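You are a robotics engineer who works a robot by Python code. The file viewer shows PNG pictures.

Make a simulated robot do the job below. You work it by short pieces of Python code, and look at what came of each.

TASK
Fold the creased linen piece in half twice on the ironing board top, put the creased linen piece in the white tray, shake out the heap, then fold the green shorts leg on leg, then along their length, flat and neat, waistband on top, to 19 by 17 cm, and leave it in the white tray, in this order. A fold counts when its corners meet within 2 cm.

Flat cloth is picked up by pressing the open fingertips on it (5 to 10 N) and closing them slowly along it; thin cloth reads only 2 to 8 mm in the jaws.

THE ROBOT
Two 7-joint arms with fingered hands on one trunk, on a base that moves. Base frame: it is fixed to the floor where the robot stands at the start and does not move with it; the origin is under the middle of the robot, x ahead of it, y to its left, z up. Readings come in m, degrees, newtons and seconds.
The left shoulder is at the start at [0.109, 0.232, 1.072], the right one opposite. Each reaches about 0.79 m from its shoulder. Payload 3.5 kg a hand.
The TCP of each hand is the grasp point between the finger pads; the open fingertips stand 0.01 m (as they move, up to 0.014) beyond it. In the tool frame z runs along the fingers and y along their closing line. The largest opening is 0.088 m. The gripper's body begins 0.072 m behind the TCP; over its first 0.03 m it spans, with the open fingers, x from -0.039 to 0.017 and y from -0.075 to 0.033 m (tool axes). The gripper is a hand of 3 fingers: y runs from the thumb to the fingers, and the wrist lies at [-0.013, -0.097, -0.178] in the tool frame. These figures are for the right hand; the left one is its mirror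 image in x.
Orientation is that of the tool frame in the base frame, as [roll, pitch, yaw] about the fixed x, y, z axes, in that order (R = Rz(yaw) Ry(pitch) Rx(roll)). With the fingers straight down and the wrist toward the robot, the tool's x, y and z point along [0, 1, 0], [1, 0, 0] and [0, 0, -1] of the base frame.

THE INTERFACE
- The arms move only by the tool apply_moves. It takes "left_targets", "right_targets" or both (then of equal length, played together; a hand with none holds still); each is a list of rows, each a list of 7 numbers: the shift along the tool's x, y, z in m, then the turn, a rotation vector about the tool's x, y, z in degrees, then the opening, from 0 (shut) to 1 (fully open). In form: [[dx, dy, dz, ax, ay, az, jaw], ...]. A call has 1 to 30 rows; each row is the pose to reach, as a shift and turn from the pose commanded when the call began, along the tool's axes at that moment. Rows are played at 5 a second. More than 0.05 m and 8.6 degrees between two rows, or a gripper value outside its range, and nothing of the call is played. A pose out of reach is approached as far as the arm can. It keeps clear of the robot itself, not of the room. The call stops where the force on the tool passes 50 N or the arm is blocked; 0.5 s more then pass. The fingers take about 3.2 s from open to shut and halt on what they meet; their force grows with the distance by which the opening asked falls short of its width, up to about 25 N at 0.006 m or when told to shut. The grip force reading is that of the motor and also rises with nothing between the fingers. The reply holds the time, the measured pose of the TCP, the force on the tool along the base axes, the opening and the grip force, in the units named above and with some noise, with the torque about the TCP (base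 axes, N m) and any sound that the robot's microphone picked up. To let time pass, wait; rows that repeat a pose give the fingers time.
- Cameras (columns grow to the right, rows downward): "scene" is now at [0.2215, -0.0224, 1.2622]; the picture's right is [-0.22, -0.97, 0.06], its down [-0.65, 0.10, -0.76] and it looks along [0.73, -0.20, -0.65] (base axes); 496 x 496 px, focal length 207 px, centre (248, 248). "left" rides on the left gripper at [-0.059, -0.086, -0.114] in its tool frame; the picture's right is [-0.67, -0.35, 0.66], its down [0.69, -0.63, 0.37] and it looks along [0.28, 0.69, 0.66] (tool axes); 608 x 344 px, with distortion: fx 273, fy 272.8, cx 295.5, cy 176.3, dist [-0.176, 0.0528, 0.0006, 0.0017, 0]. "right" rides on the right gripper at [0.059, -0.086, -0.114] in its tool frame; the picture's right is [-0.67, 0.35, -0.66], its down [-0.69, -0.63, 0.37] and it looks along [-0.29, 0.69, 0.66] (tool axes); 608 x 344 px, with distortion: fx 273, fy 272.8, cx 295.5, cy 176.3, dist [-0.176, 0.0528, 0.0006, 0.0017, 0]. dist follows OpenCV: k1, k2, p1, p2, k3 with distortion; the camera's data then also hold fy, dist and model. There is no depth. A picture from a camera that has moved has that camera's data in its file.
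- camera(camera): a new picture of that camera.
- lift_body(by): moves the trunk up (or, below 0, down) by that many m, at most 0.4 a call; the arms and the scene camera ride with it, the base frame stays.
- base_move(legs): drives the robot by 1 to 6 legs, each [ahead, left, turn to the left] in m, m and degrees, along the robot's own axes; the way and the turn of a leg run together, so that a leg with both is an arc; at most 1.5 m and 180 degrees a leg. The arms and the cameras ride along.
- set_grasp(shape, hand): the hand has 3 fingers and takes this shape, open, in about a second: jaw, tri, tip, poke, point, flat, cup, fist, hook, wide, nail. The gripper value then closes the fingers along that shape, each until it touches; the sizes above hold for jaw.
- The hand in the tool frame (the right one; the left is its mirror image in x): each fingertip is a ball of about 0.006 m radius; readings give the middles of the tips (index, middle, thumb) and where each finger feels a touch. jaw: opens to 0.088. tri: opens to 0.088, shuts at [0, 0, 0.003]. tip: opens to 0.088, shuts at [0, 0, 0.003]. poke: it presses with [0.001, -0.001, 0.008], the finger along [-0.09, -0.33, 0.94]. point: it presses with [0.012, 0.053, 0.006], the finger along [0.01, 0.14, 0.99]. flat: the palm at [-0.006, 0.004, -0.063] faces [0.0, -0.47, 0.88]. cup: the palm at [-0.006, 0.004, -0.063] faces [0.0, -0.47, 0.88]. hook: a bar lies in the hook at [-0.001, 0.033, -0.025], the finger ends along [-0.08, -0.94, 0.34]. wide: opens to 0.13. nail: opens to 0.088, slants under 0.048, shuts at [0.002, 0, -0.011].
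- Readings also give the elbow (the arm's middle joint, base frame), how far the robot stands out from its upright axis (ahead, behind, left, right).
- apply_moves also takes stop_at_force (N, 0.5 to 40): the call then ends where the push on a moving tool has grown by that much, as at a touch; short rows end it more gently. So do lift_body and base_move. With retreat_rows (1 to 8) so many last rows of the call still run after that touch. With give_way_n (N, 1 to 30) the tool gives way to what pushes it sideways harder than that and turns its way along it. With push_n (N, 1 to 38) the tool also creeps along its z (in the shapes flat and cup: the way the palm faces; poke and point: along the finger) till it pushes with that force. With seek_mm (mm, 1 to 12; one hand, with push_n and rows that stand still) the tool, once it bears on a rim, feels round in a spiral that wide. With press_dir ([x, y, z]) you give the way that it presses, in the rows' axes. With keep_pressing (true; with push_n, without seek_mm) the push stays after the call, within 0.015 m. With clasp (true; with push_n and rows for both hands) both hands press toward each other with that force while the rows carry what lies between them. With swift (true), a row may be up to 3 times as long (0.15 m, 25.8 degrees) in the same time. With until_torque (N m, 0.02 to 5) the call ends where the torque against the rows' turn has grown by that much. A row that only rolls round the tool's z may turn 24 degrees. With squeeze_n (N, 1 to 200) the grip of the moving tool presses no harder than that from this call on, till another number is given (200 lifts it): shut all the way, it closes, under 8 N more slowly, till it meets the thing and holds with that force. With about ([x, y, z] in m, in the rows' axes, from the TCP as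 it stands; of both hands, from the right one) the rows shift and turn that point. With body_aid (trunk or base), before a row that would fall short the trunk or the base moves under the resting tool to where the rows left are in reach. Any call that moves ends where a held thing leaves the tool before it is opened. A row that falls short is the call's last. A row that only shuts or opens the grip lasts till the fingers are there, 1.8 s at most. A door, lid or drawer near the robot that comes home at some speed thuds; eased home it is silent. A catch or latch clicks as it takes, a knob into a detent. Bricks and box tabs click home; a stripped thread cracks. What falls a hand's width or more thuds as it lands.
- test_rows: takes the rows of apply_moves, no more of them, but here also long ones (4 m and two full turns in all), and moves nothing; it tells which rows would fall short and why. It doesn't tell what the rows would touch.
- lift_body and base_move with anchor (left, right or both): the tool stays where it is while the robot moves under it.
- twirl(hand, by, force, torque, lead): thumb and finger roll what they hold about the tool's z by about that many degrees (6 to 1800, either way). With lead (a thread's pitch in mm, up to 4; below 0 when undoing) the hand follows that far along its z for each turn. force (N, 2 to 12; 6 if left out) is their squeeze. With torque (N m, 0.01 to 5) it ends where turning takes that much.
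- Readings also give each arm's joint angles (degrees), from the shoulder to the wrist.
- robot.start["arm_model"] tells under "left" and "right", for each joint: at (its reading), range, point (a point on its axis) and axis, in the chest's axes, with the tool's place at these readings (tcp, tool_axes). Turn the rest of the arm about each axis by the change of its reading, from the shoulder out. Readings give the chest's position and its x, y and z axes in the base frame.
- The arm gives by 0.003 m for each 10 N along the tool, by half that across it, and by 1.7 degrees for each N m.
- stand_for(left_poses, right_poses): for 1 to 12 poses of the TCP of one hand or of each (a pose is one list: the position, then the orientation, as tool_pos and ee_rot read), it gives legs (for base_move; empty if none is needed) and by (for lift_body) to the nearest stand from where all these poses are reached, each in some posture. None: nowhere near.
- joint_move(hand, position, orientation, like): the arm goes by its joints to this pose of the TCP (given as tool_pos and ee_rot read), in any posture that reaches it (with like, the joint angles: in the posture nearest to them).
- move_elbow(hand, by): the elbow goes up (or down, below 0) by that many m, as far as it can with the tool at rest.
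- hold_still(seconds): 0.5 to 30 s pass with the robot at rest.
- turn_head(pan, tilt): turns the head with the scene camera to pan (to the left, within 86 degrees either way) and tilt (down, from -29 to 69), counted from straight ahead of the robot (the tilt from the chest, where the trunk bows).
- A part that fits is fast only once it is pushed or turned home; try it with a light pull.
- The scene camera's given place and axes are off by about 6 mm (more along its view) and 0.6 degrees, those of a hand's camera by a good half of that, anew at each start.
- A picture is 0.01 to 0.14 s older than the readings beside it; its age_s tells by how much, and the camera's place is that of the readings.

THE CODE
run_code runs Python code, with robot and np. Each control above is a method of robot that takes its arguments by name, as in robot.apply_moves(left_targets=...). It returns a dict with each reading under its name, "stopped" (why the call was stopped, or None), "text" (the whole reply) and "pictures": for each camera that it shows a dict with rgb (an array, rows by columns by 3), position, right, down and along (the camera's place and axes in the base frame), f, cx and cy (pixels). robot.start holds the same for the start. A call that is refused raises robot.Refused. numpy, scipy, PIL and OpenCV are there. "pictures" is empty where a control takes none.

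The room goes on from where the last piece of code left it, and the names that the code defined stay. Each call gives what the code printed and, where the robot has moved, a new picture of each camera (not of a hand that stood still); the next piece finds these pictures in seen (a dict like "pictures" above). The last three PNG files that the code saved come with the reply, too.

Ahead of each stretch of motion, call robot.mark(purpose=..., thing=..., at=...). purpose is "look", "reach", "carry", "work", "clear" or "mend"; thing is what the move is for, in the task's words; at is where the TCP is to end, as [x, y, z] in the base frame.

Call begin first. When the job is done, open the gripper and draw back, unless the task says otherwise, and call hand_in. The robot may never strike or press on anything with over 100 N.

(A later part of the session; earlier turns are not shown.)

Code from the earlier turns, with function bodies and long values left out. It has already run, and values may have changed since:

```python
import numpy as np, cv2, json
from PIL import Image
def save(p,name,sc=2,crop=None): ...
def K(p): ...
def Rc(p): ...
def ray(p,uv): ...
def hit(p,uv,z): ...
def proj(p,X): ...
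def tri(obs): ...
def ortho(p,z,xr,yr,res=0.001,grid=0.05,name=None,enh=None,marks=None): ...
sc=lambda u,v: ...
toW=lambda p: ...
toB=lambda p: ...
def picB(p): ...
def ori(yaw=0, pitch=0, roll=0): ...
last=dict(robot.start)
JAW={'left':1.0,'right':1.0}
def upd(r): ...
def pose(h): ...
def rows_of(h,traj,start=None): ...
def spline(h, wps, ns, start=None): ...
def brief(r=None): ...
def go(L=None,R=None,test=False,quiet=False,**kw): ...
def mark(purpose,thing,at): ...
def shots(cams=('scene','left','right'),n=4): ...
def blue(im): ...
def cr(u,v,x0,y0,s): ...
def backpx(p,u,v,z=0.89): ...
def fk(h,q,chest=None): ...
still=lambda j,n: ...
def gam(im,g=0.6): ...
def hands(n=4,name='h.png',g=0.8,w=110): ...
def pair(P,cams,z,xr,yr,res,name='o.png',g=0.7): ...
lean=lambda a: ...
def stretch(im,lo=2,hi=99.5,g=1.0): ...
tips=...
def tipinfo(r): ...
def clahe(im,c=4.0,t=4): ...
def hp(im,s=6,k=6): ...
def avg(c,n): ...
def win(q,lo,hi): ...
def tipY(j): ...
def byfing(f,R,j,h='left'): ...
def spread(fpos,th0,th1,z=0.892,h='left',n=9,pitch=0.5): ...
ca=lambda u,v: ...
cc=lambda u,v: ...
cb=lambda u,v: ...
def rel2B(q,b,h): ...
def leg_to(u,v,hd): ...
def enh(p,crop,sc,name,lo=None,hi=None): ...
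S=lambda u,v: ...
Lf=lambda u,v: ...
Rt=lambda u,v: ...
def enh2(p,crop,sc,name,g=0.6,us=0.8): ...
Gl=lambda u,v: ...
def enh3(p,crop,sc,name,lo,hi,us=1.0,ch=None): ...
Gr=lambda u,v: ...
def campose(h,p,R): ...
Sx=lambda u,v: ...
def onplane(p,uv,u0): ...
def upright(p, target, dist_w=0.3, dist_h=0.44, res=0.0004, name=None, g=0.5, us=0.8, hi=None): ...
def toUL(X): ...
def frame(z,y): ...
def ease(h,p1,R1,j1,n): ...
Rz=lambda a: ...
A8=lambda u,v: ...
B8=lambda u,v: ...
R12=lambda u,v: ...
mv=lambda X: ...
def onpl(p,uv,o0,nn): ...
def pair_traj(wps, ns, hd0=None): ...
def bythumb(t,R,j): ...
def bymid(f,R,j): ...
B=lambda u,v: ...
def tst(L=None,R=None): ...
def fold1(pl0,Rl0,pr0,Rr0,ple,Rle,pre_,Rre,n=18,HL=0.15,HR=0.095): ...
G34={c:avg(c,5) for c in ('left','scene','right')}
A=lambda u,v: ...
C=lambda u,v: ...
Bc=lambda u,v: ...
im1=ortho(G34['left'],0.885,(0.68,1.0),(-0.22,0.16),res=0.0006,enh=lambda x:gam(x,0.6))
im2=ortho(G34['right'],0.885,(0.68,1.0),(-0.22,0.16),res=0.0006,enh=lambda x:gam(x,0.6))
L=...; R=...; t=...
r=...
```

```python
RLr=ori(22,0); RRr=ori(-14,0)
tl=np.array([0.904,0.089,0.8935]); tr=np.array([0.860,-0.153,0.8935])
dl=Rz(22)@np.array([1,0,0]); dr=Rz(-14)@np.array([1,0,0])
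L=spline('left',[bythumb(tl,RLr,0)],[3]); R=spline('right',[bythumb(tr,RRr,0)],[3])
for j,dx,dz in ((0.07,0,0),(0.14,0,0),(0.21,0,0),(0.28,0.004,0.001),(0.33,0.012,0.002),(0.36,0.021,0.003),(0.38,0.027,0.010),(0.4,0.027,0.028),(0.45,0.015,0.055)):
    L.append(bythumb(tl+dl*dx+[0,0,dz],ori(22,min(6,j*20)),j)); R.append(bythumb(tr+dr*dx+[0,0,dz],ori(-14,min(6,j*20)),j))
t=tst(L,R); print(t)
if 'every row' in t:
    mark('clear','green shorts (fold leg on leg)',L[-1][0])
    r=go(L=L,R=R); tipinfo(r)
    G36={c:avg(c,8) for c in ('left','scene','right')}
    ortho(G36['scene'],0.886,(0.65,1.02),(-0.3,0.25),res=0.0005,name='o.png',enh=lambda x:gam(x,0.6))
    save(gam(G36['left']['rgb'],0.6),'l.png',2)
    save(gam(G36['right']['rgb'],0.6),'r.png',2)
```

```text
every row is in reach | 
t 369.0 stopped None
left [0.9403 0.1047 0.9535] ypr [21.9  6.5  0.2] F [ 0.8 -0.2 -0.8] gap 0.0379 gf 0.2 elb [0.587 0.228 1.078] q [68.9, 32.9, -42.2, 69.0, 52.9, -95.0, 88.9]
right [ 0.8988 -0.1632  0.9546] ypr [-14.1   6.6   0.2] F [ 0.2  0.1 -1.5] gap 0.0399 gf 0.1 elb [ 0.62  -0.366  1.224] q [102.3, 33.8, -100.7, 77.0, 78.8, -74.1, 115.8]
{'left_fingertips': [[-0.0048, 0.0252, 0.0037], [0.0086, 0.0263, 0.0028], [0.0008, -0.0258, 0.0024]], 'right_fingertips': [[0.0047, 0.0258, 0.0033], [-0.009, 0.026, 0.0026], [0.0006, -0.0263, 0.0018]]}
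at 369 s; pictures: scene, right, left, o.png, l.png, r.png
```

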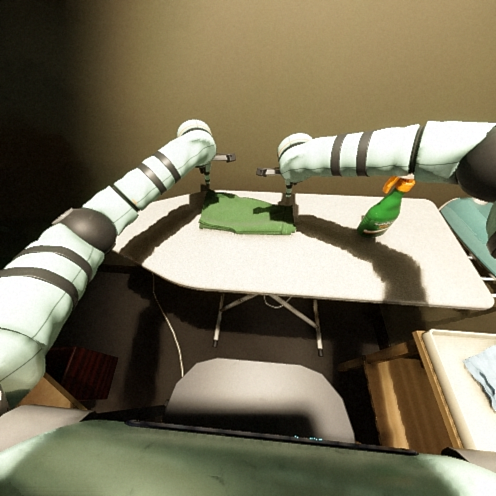

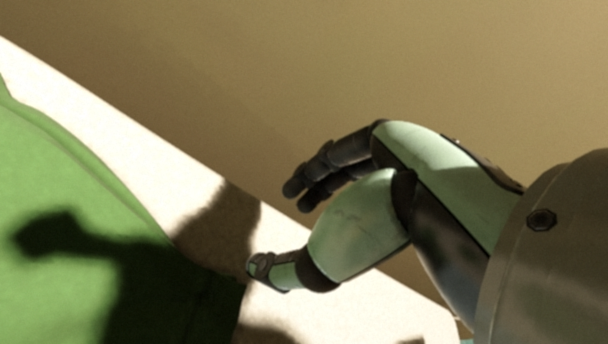

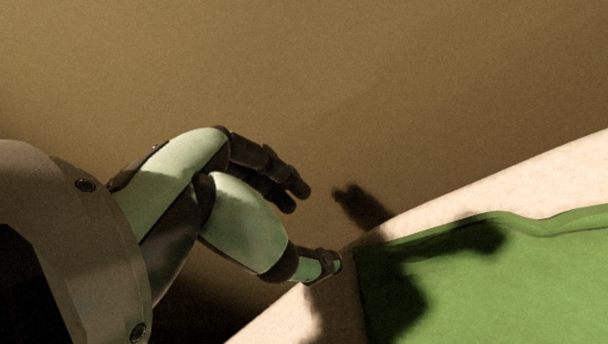

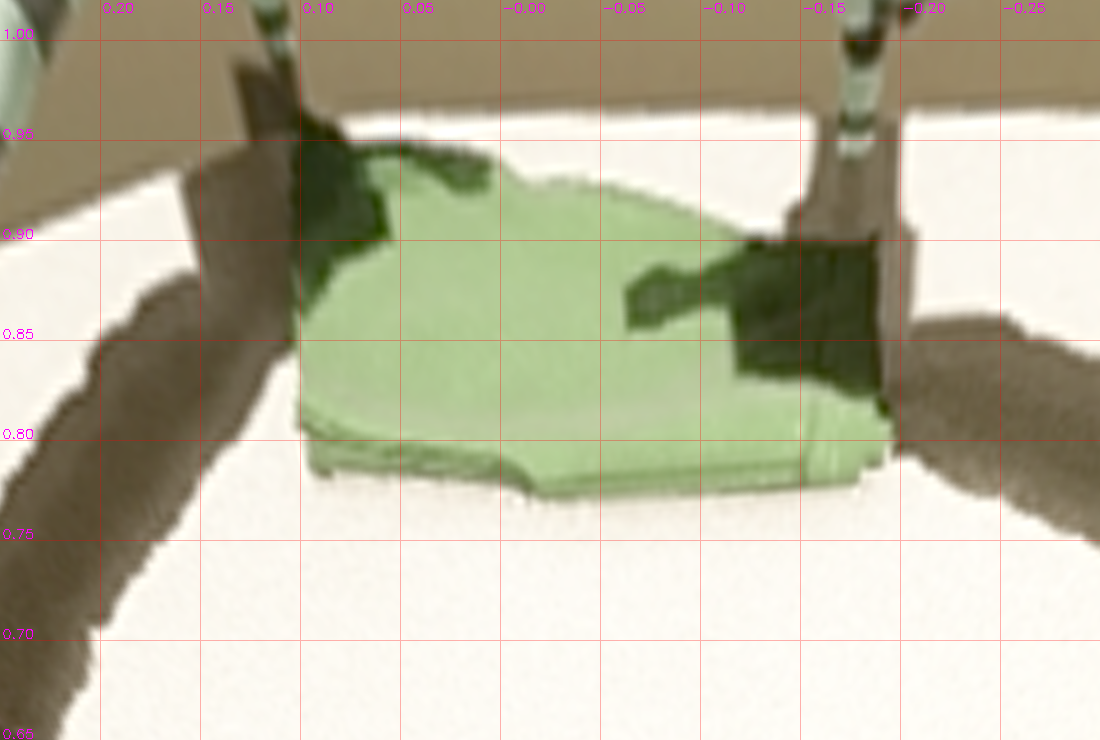

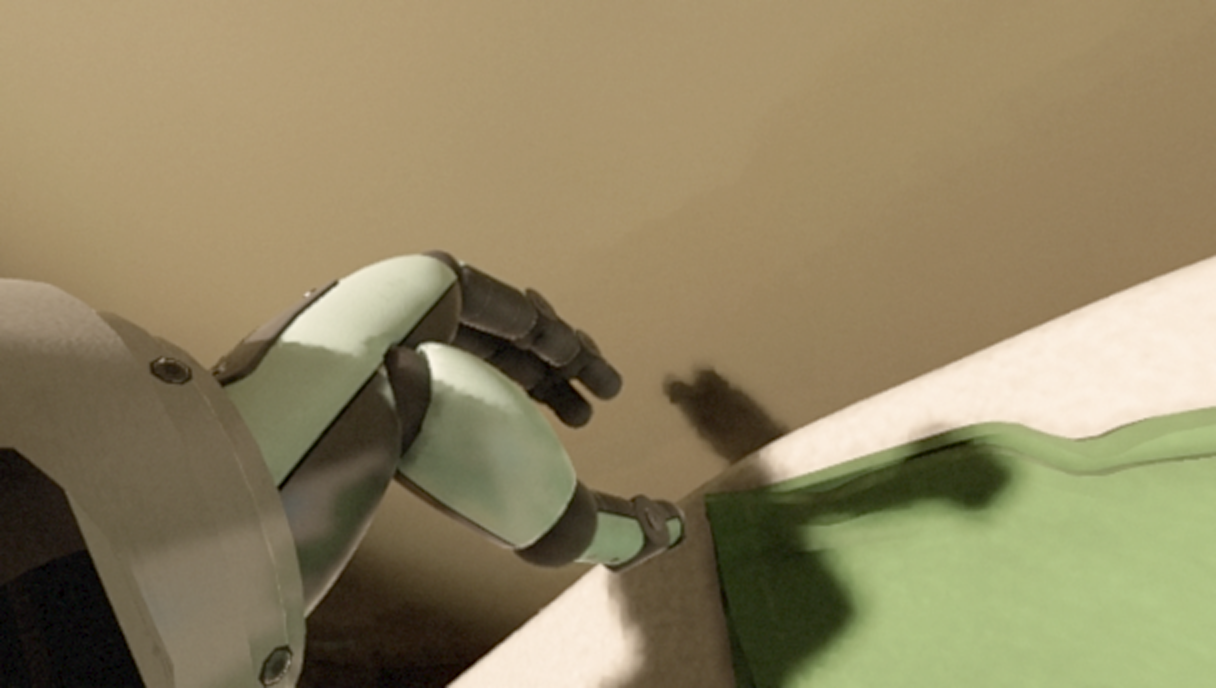

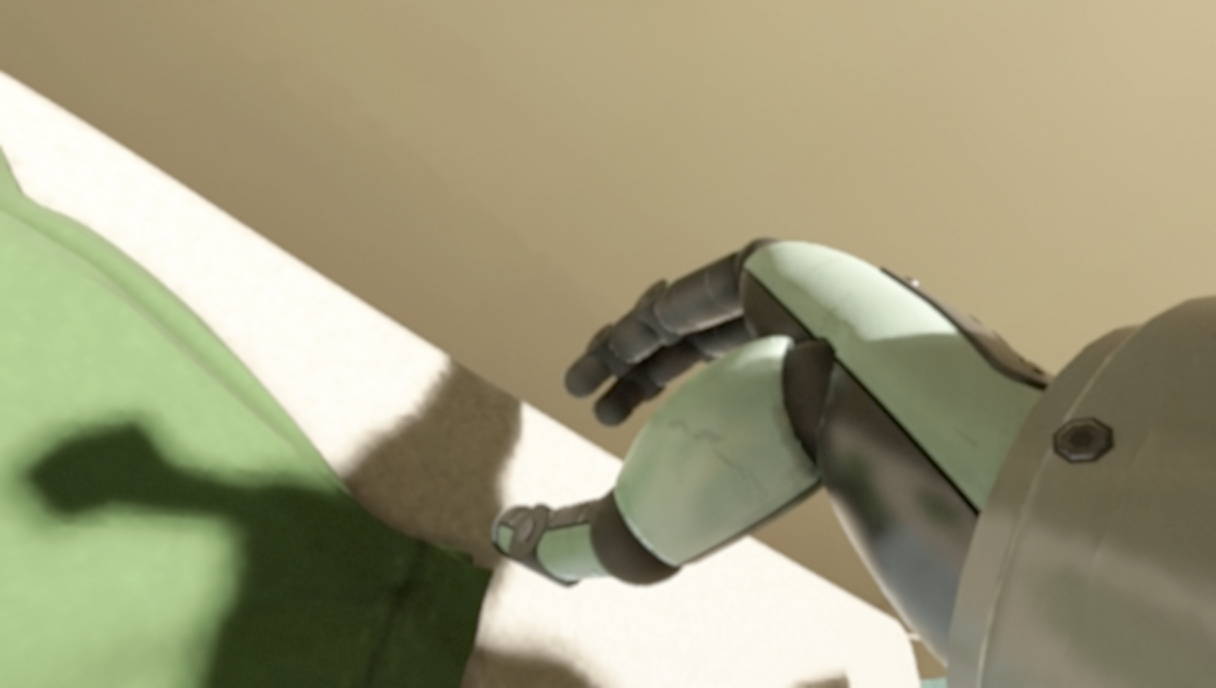

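```python
print(pose('left'),pose('right'),JAW)
```

```text
(array([0.94031799, 0.10467943, 0.9535    ]), array([[-0.37298551,  0.92201938,  0.10374044],
       [ 0.9278306 ,  0.37022353,  0.04544135],
       [ 0.00349065,  0.11320252, -0.9935658 ]])) (array([ 0.89882766, -0.16323741,  0.9546    ]), array([[ 0.24361353,  0.96334671,  0.11231907],
       [ 0.96986611, -0.24238964, -0.02463737],
       [ 0.00349065,  0.11493645, -0.99336671]])) {'left': 0.45, 'right': 0.45}
at 369 s; pictures: none, as the robot has not moved
```

```python
G37={c:avg(c,4) for c in ['scene','left','right']}
save(G37['scene']['rgb'],'s.png',2)
ortho(G37['scene'],0.885,(0.66,1.0),(-0.3,0.22),res=0.0006,name='o.png')
a=np.vstack([G37['left']['rgb'],G37['right']['rgb']]); save(gam(a) if True else a,'h.png',1.6)
```

```text
at 369 s; pictures: s.png, o.png, h.png
```

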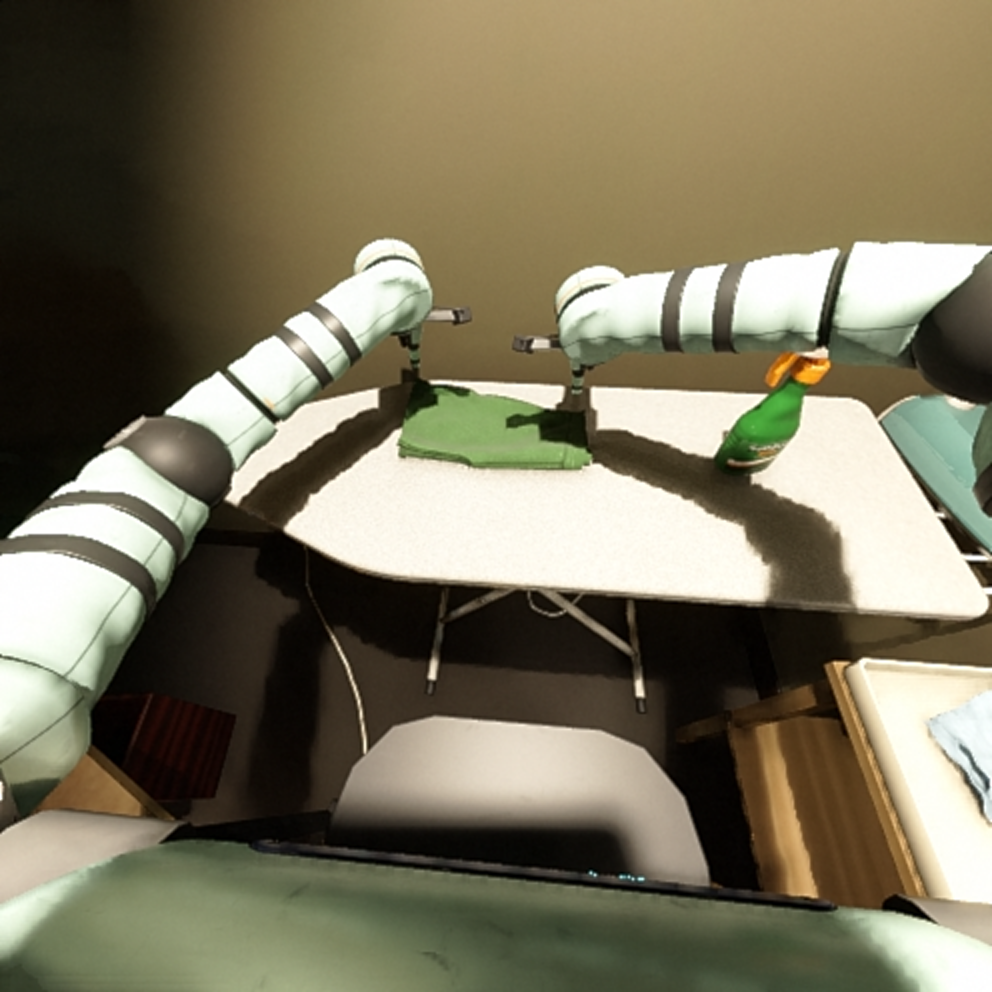

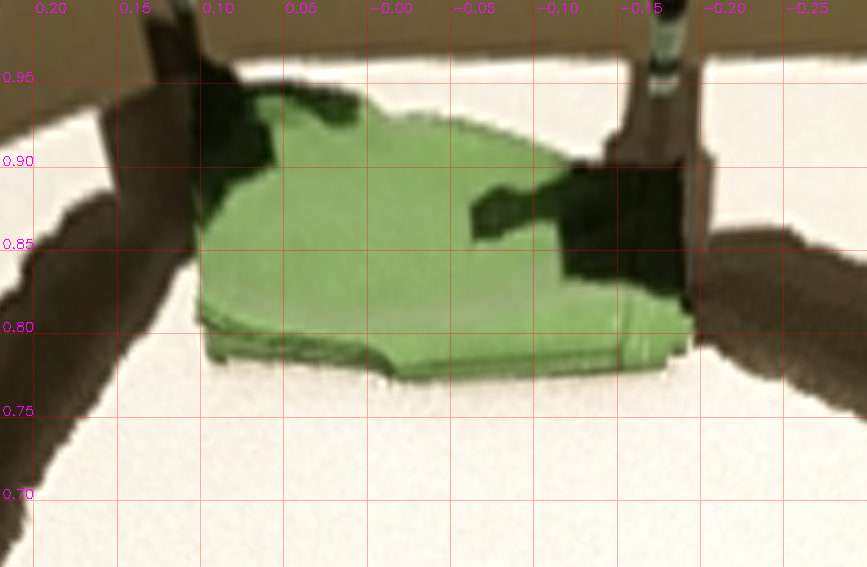

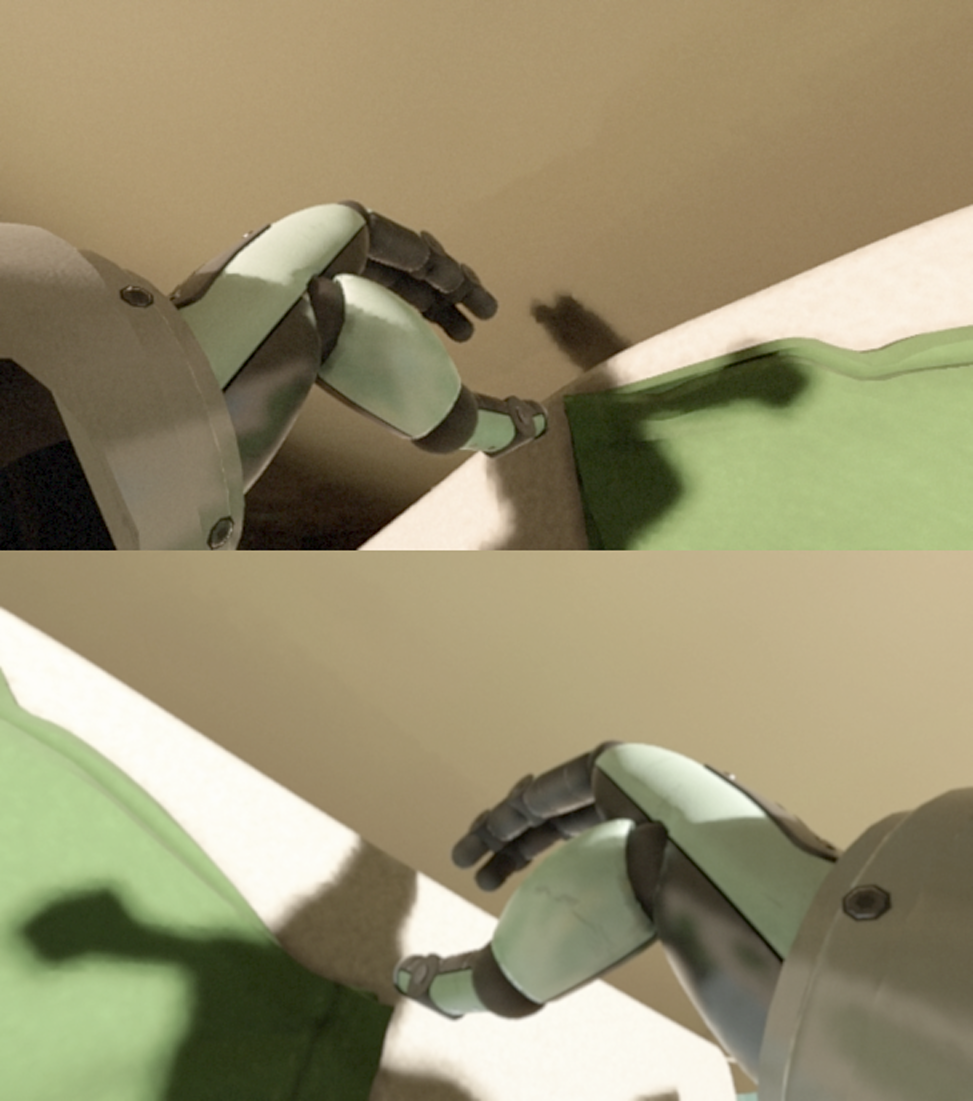

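```python
for roll in [4,12,20]:
  for yaw in [-90,-80]:
    Lp=spline('left',[((0.88,-0.02,0.99),ori(-35,0,roll/2),0.6),((0.825,-0.18,0.93),ori(yaw,-3,roll),0.65),((0.825,-0.18,0.89),ori(yaw,-3,roll),0.65),((0.825,-0.06,1.0),ori(yaw,5,roll),0),((0.825,0.06,0.91),ori(yaw,25,roll),0)],[8,8,2,4,4])
    Rp=spline('right',[((0.78,-0.21,0.985),ori(8,3,0),0.45),((0.71,-0.31,0.95),ori(30,0,0),0.45),((0.71,-0.31,0.95),ori(30,0,0),0.45)],[6,6,14])
    print(roll,yaw,tst(Lp,Rp))
print(last['text'])
```

```text
4 -90 every row is in reach | 
4 -80 every row is in reach | 
12 -90 every row is in reach | 
12 -80 every row is in reach | 
20 -90 every row is in reach | 
20 -80 every row is in reach | 
t: 369.0
left_tool_pos: [0.8899, 0.3213, 0.9535]
left_ee_rot: [173.5, -0.2, 125.4]
left_force: [0.8, 0.0, -0.8]
left_torque: [-0.02, -0.08, 0.07]
left_finger_gap: 0.0379
left_finger_force: 0.2
left_shape: jaw
left_fingertips: [[-0.0048, 0.0252, 0.0037], [0.0086, 0.0263, 0.0028], [0.0008, -0.0258, 0.0024]]
left_joint angles: [68.9, 32.9, -42.2, 69.0, 52.9, -95.0, 88.9]
left_elbow: [0.518, 0.359, 1.078]
right_tool_pos: [0.9121, 0.0511, 0.9546]
right_ee_rot: [173.4, -0.2, 89.4]
right_force: [0.2, 0.1, -1.5]
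right_torque: [-0.05, 0.06, 0.12]
right_finger_gap: 0.0399
right_finger_force: 0.1
right_shape: jaw
right_fingertips: [[0.0047, 0.0258, 0.0033], [-0.009, 0.026, 0.0026], [0.0006, -0.0263, 0.0018]]
right_joint angles: [102.3, 33.8, -100.7, 77.0, 78.8, -74.1, 115.8]
right_elbow: [0.688, -0.211, 1.224]
left joints allow a turn about the tool's z of: [90.0, -50.0]
right joints allow a turn about the tool's z of: [60.0, -110.0]
trunk travel left (down, up): [-0.245, 0.21]
robot x, y, heading: [0.2657, -0.037, 14.0]
stands out: [0.74, 0.26, 0.4, 0.35]
chest position: [0.2769, -0.0325, 1.1686]
chest axes: [[0.9628, 0.2419, -0.1204], [-0.2437, 0.9698, -0.0005], [0.1167, 0.0298, 0.9927]]
head pan, tilt: [3.9, 48.0]
at 369 s; pictures: scene
```

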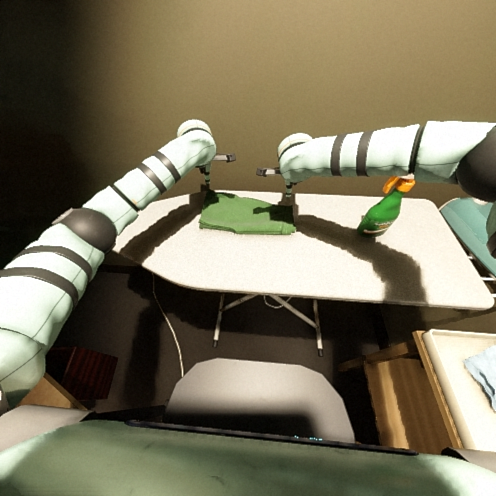

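```python
Lp=spline('left',[((0.885,0.0,0.98),ori(-34,2,2),0.55),((0.828,-0.165,0.945),ori(-90,-3,4),0.65)],[8,9])
Rp=spline('right',[((0.785,-0.21,0.985),ori(8,3,0),0.45),((0.70,-0.31,0.95),ori(30,0,0),0.45)],[7,10])
t=tst(Lp,Rp); print(t)
if 'every row' in t:
    mark('reach','green shorts',(0.828,-0.165,0.945))
    r=go(Lp,Rp)
    G38={c:avg(c,4) for c in ['scene','left','right']}
    enh2(G38['left'],(200,60,608,344),2.5,'l.png')
    enh2(G38['right'],(0,40,400,344),2.5,'r.png')
```

```text
every row is in reach | 
t 373.5 stopped None
left [ 0.8293 -0.1668  0.9465] ypr [-89.9  -2.6   3.7] F [1.3 1.  0.6] gap 0.0567 gf 0.1 elb [0.604 0.102 1.095] q [79.0, 10.5, -40.7, 50.1, 102.3, -88.9, -22.7]
right [ 0.6995 -0.3101  0.9512] ypr [29.8 -0.3 -0.1] F [ 0.2 -0.3  1.1] gap 0.0399 gf 0.0 elb [ 0.473 -0.583  1.254] q [96.1, 85.2, -102.9, 129.4, 68.2, -43.1, 65.2]
at 374 s; pictures: scene, right, left, l.png, r.png
```

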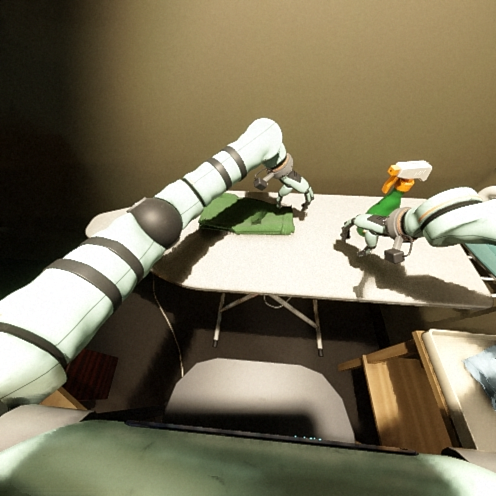

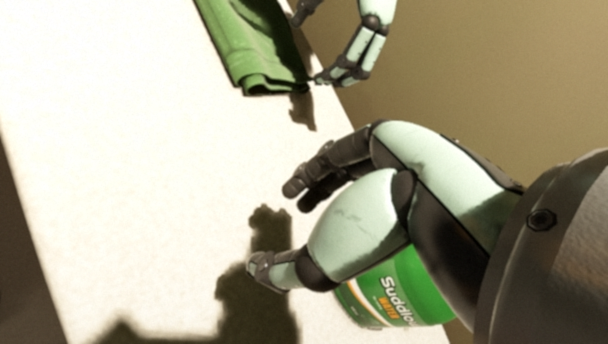

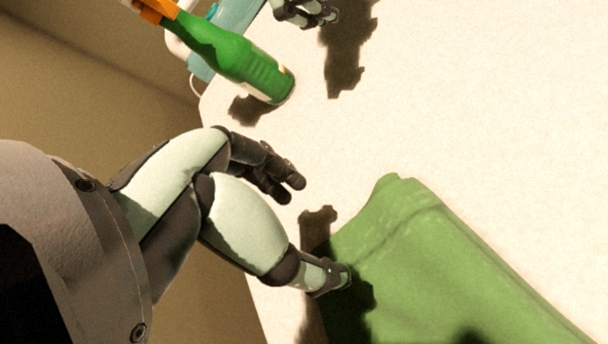

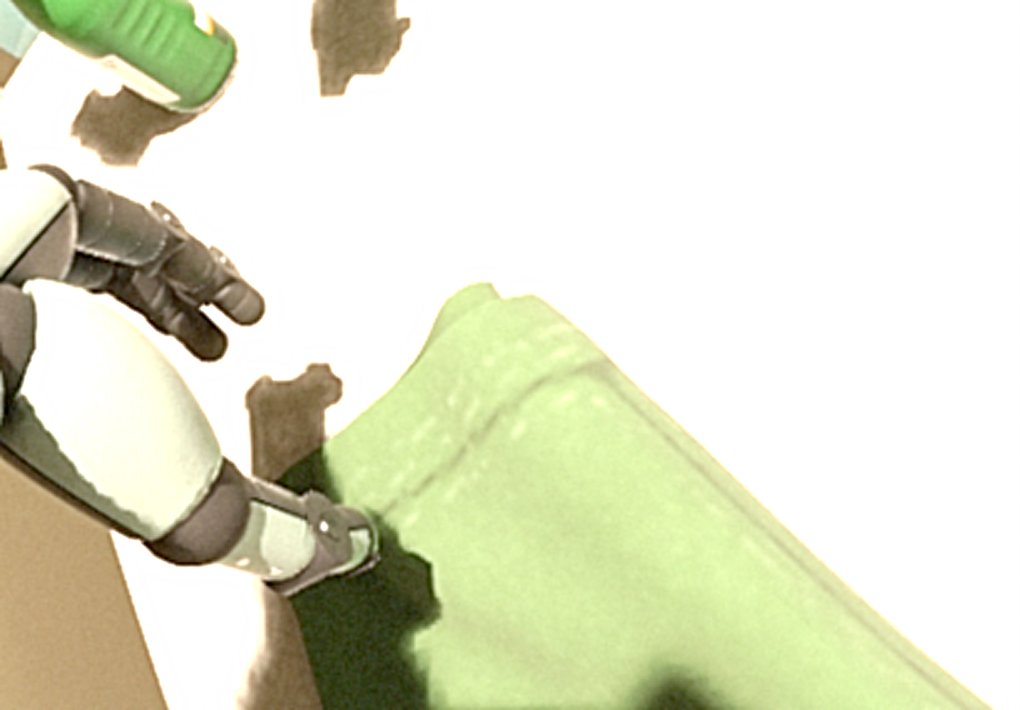

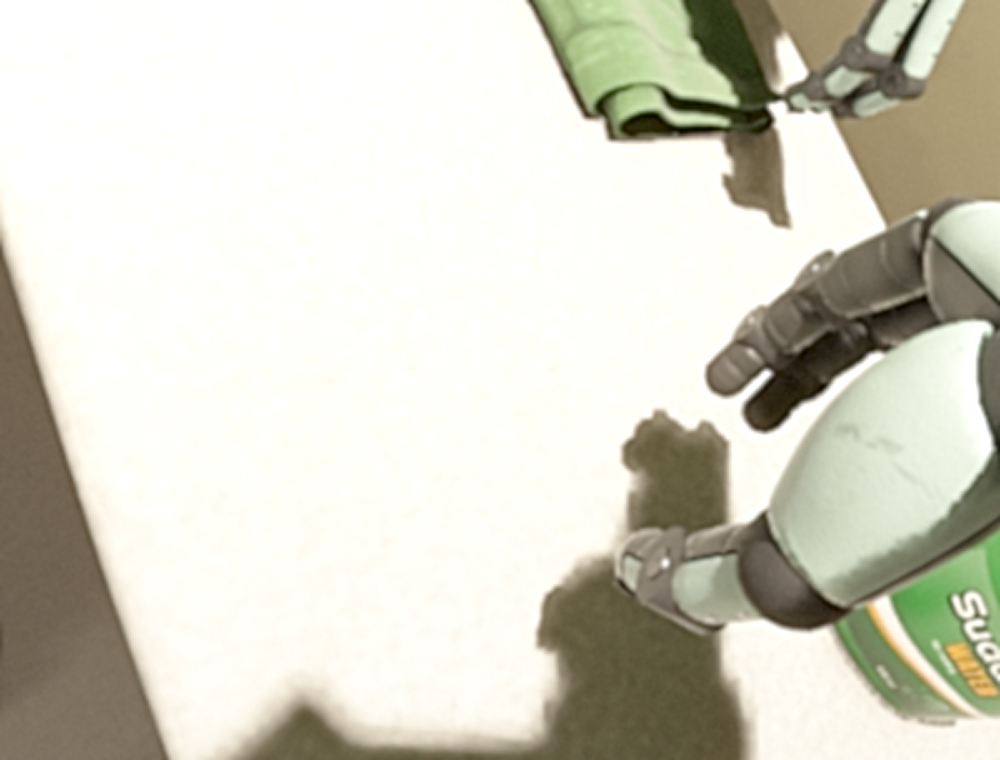

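```python
G38['right']=avg('right',8)
enh2(G38['right'],(210,40,330,120),8,'r.png',0.6,1.0)
ortho(G38['left'],0.888,(0.72,0.95),(-0.24,-0.04),res=0.0003,grid=0.02,name='o.png',enh=gam)
ortho(G38['right'],0.882,(0.72,0.95),(-0.24,-0.04),res=0.0003,grid=0.02,name='o2.png',enh=gam)
```

```text
at 374 s; pictures: r.png, o.png, o2.png
```

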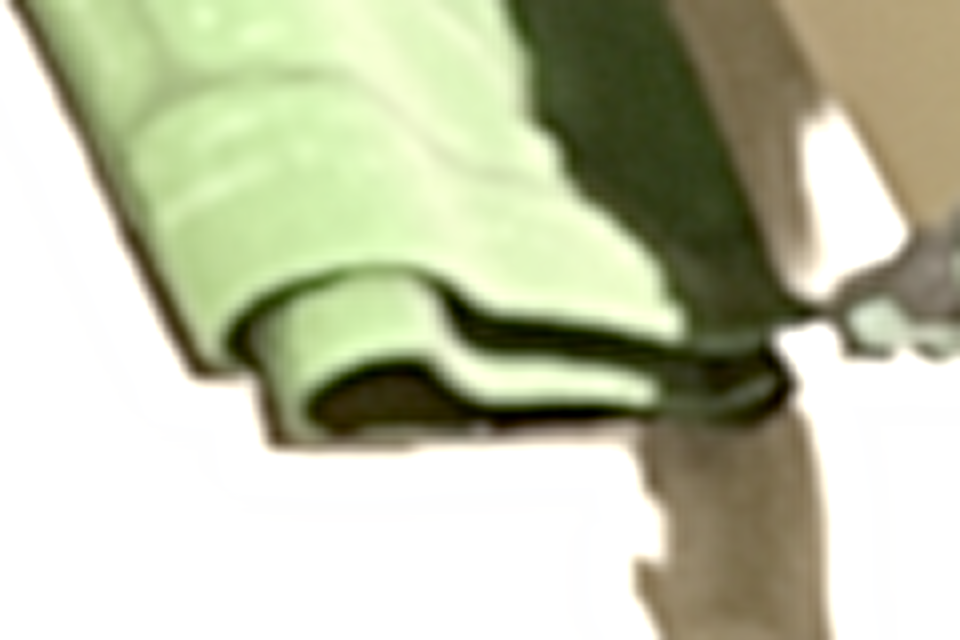

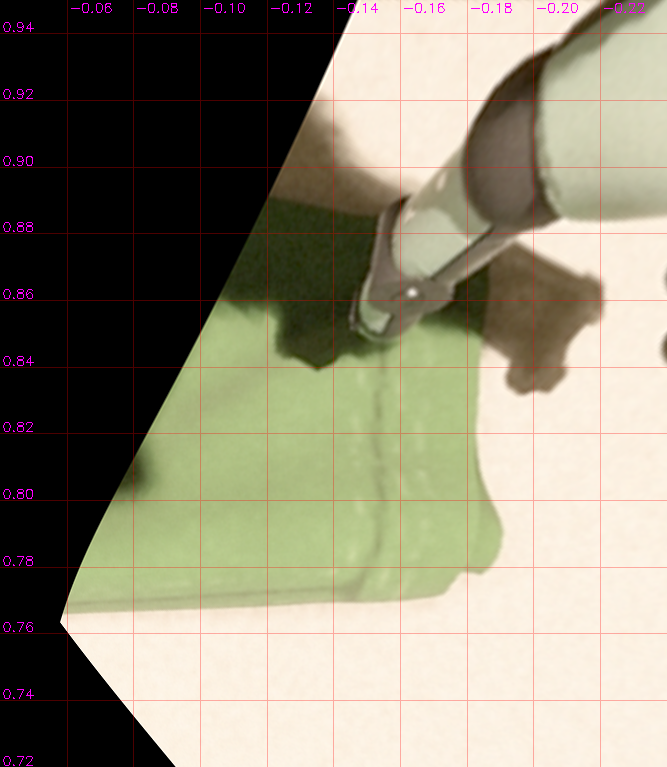

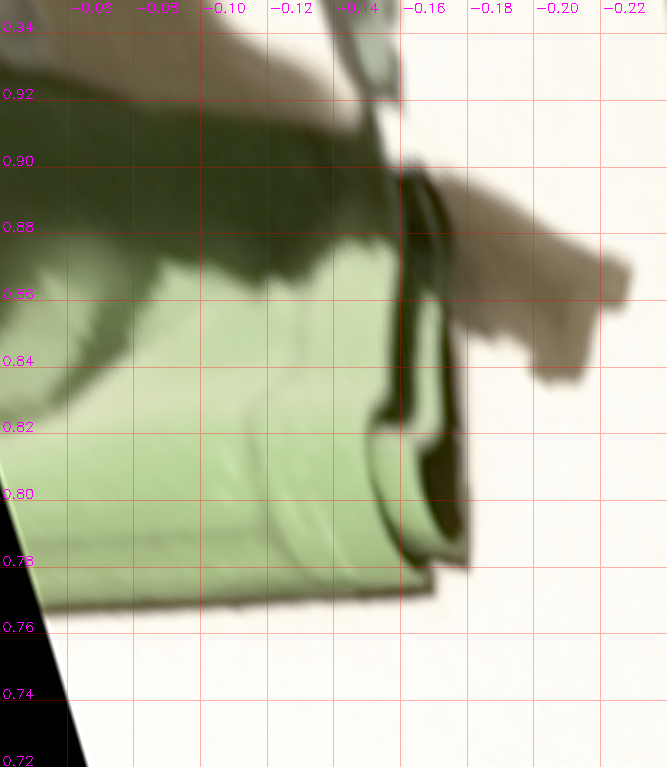

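```python
Rg=ori(-90,-4,4)
w1=bythumb((0.834,-0.144,0.908),Rg,0.5); w2=bythumb((0.834,-0.144,0.888),Rg,0.5)
mark('reach','green shorts',w2[0])
tr=ease('left',*w1,4)
tr+= [bythumb((0.834,-0.144,z),Rg,0.5) for z in np.linspace(0.904,0.888,7)]
r=go(tr,stop_at_force=6)
print(np.round(tips('left'),4)); print([l for l in r['text'].split('\n') if 'touch' in l])
G39={c:avg(c,6) for c in ['left','right']}
enh2(G39['right'],(210,40,350,140),7,'r.png',0.6,1.0)
enh2(G39['left'],(240,120,460,344),4,'l.png')
```

```text
t 376.8 stopped None
left [ 0.8338 -0.1723  0.8916] ypr [-90.   -4.1   4. ] F [0.2 0.3 6.1] gap 0.0433 gf 0.0 elb [0.596 0.078 1.082] q [77.7, 5.4, -41.4, 39.8, 97.8, -82.7, -32.0]
right [ 0.699  -0.3099  0.951 ] ypr [29.8 -0.2 -0.1] F [ 0.1 -1.2  0.5] gap 0.0399 gf 0.0 elb [ 0.473 -0.583  1.254] q [96.0, 85.0, -102.9, 129.3, 68.0, -43.0, 65.2]
[[ 0.8295 -0.1987  0.8862]
 [ 0.8434 -0.2     0.888 ]
 [ 0.8341 -0.1434  0.89  ]]
['left_touch: [[-0.0082, 0.0291, 0.01], -, -]']
at 377 s; pictures: scene, left, r.png, l.png
```

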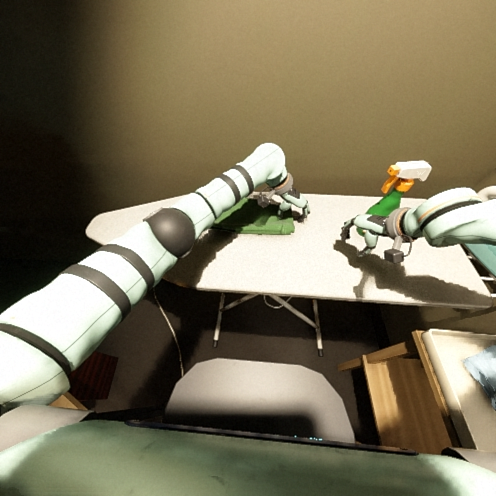

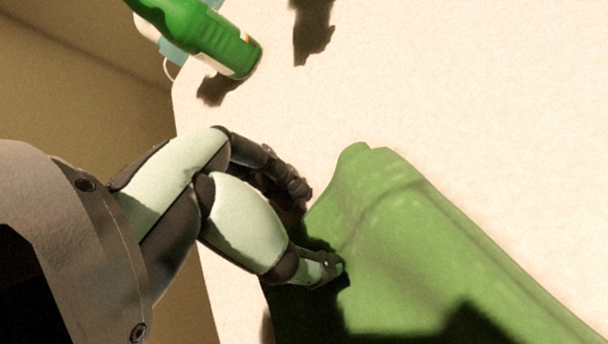

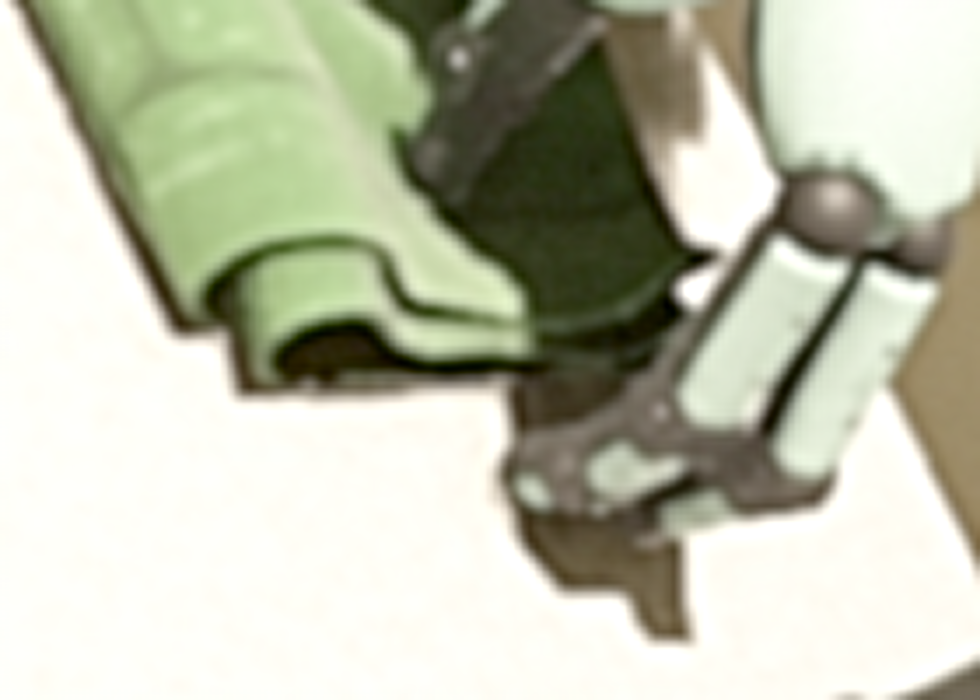

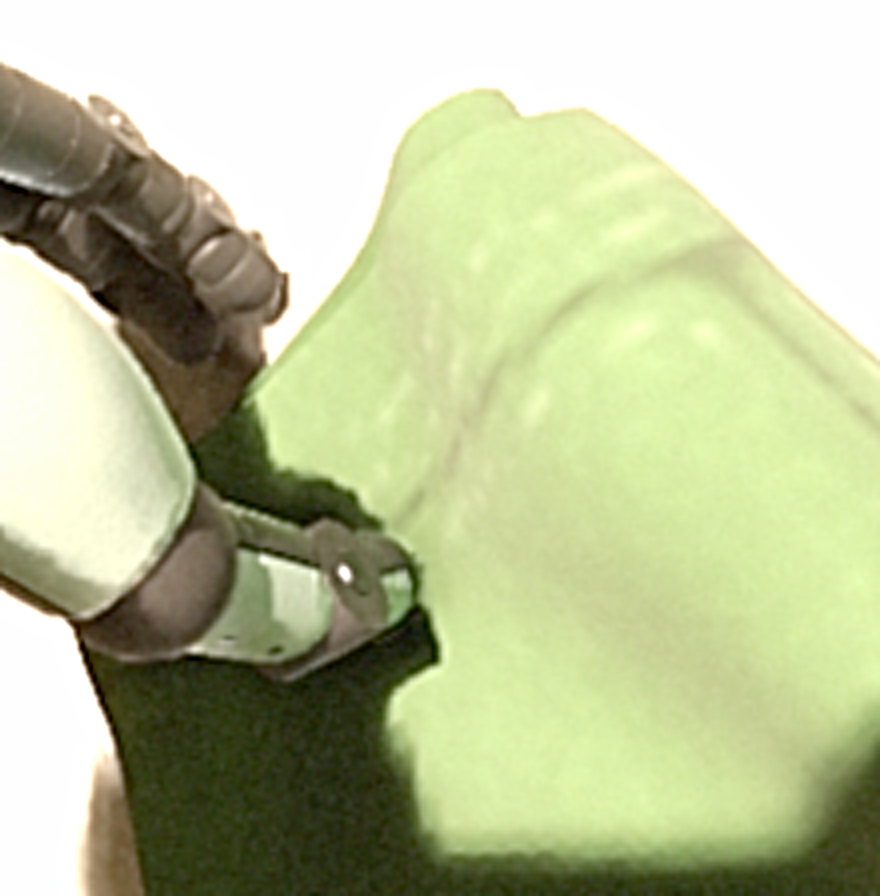

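```python
def tipcmd(w,h='left'):
    return np.round([w[0]+w[1]@np.array(t) for t in last[h+'_fingertips']],4)
Rg=ori(-90,-0.6,-2.5)
w=bythumb((0.834,-0.144,0.8862),Rg,0.5); print(tipcmd(w))
mark('reach','green shorts',w[0])
r=go(ease('left',*w,3))
print(np.round(tips('left'),4)); print([l for l in r['text'].split('\n') if 'touch' in l])
G39={c:avg(c,6) for c in ['left','right']}
enh2(G39['right'],(210,40,350,140),7,'r.png',0.6,1.0)
enh2(G39['left'],(240,120,460,344),4,'l.png')
```

```text
[[ 0.8295 -0.1987  0.8851]
 [ 0.8435 -0.1999  0.8854]
 [ 0.8339 -0.1433  0.885 ]]
t 377.9 stopped None
left [ 0.8345 -0.1727  0.8906] ypr [-90.   -1.3  -2.4] F [ 0.   1.3 14.2] gap 0.0449 gf 0.0 elb [0.595 0.04  1.113] q [84.7, -0.5, -35.6, 17.9, 104.8, -85.1, -42.6]
right [ 0.6987 -0.3099  0.9509] ypr [29.8 -0.2 -0.1] F [ 0.1 -1.   0.9] gap 0.0399 gf 0.0 elb [ 0.474 -0.582  1.254] q [96.0, 84.9, -102.9, 129.1, 68.1, -43.0, 65.1]
[[ 0.8297 -0.2008  0.8873]
 [ 0.844  -0.2005  0.8873]
 [ 0.8342 -0.1421  0.8888]]
[]
at 378 s; pictures: scene, left, r.png, l.png
```

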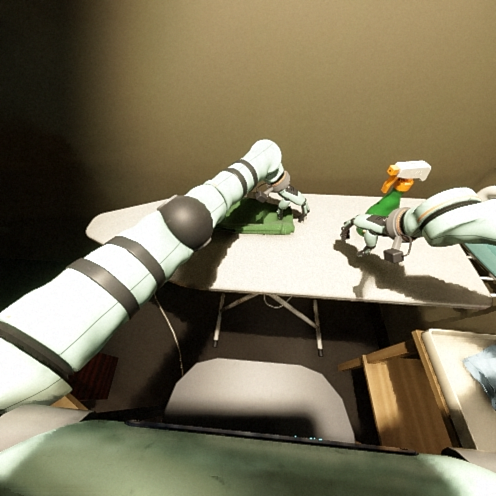

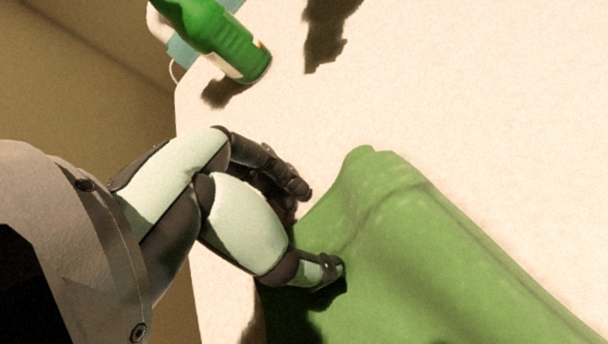

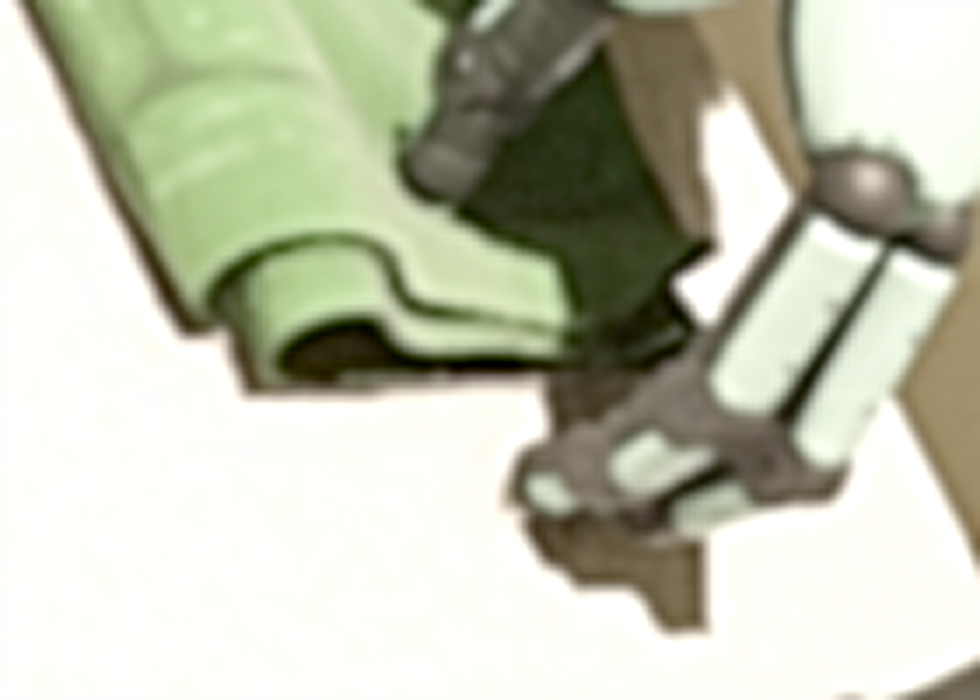

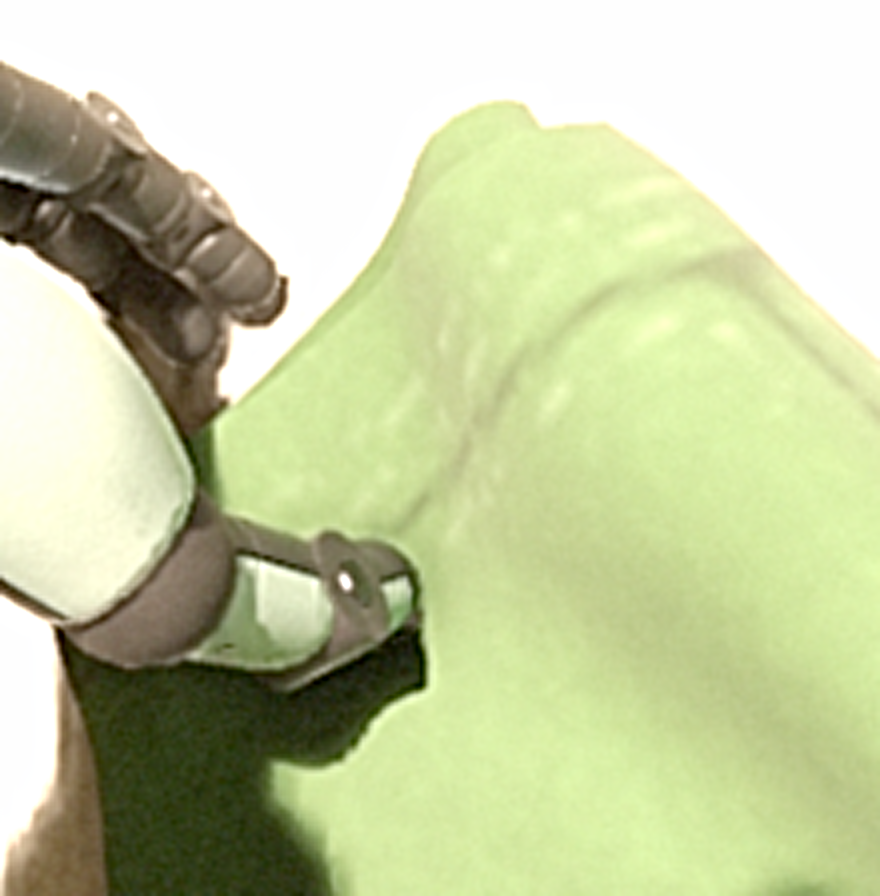

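```python
js=np.linspace(0.5,0.17,9)
tr=[bythumb((0.834,-0.144,0.8879),ori(-90,p_,-2.5),j) for j,p_ in zip(js,np.linspace(-3.2,-5.5,9))]
tr.append(tr[-1])
print(tst(tr))
mark('reach','green shorts',tr[-1][0])
r=go(tr)
print(np.round(tips('left'),4)); print([l for l in r['text'].split('\n') if 'touch' in l])
G40={c:avg(c,6) for c in ['left','right']}
enh2(G40['right'],(210,30,350,130),7,'r.png',0.6,1.0)
enh2(G40['left'],(240,120,460,344),4,'l.png')
```

```text
every row is in reach | 
t 380.4 stopped None
left [ 0.8346 -0.1597  0.8897] ypr [-89.9  -4.6  -2.4] F [ 1.5 -2.3 12.4] gap 0.013 gf 2.5 elb [0.598 0.053 1.108] q [83.6, 2.1, -40.9, 23.2, 106.4, -86.8, -37.8]
right [ 0.6986 -0.3103  0.9511] ypr [29.8 -0.2 -0.1] F [ 0.2 -0.1 -0.5] gap 0.0399 gf 0.0 elb [ 0.474 -0.582  1.254] q [96.1, 85.0, -102.9, 129.2, 68.2, -43.1, 65.1]
[[ 0.8293 -0.1688  0.8872]
 [ 0.8434 -0.1724  0.8846]
 [ 0.8342 -0.1532  0.8892]]
['left_touch: [-, [0.012, 0.0104, 0.009], -]']
at 380 s; pictures: scene, left, r.png, l.png
```

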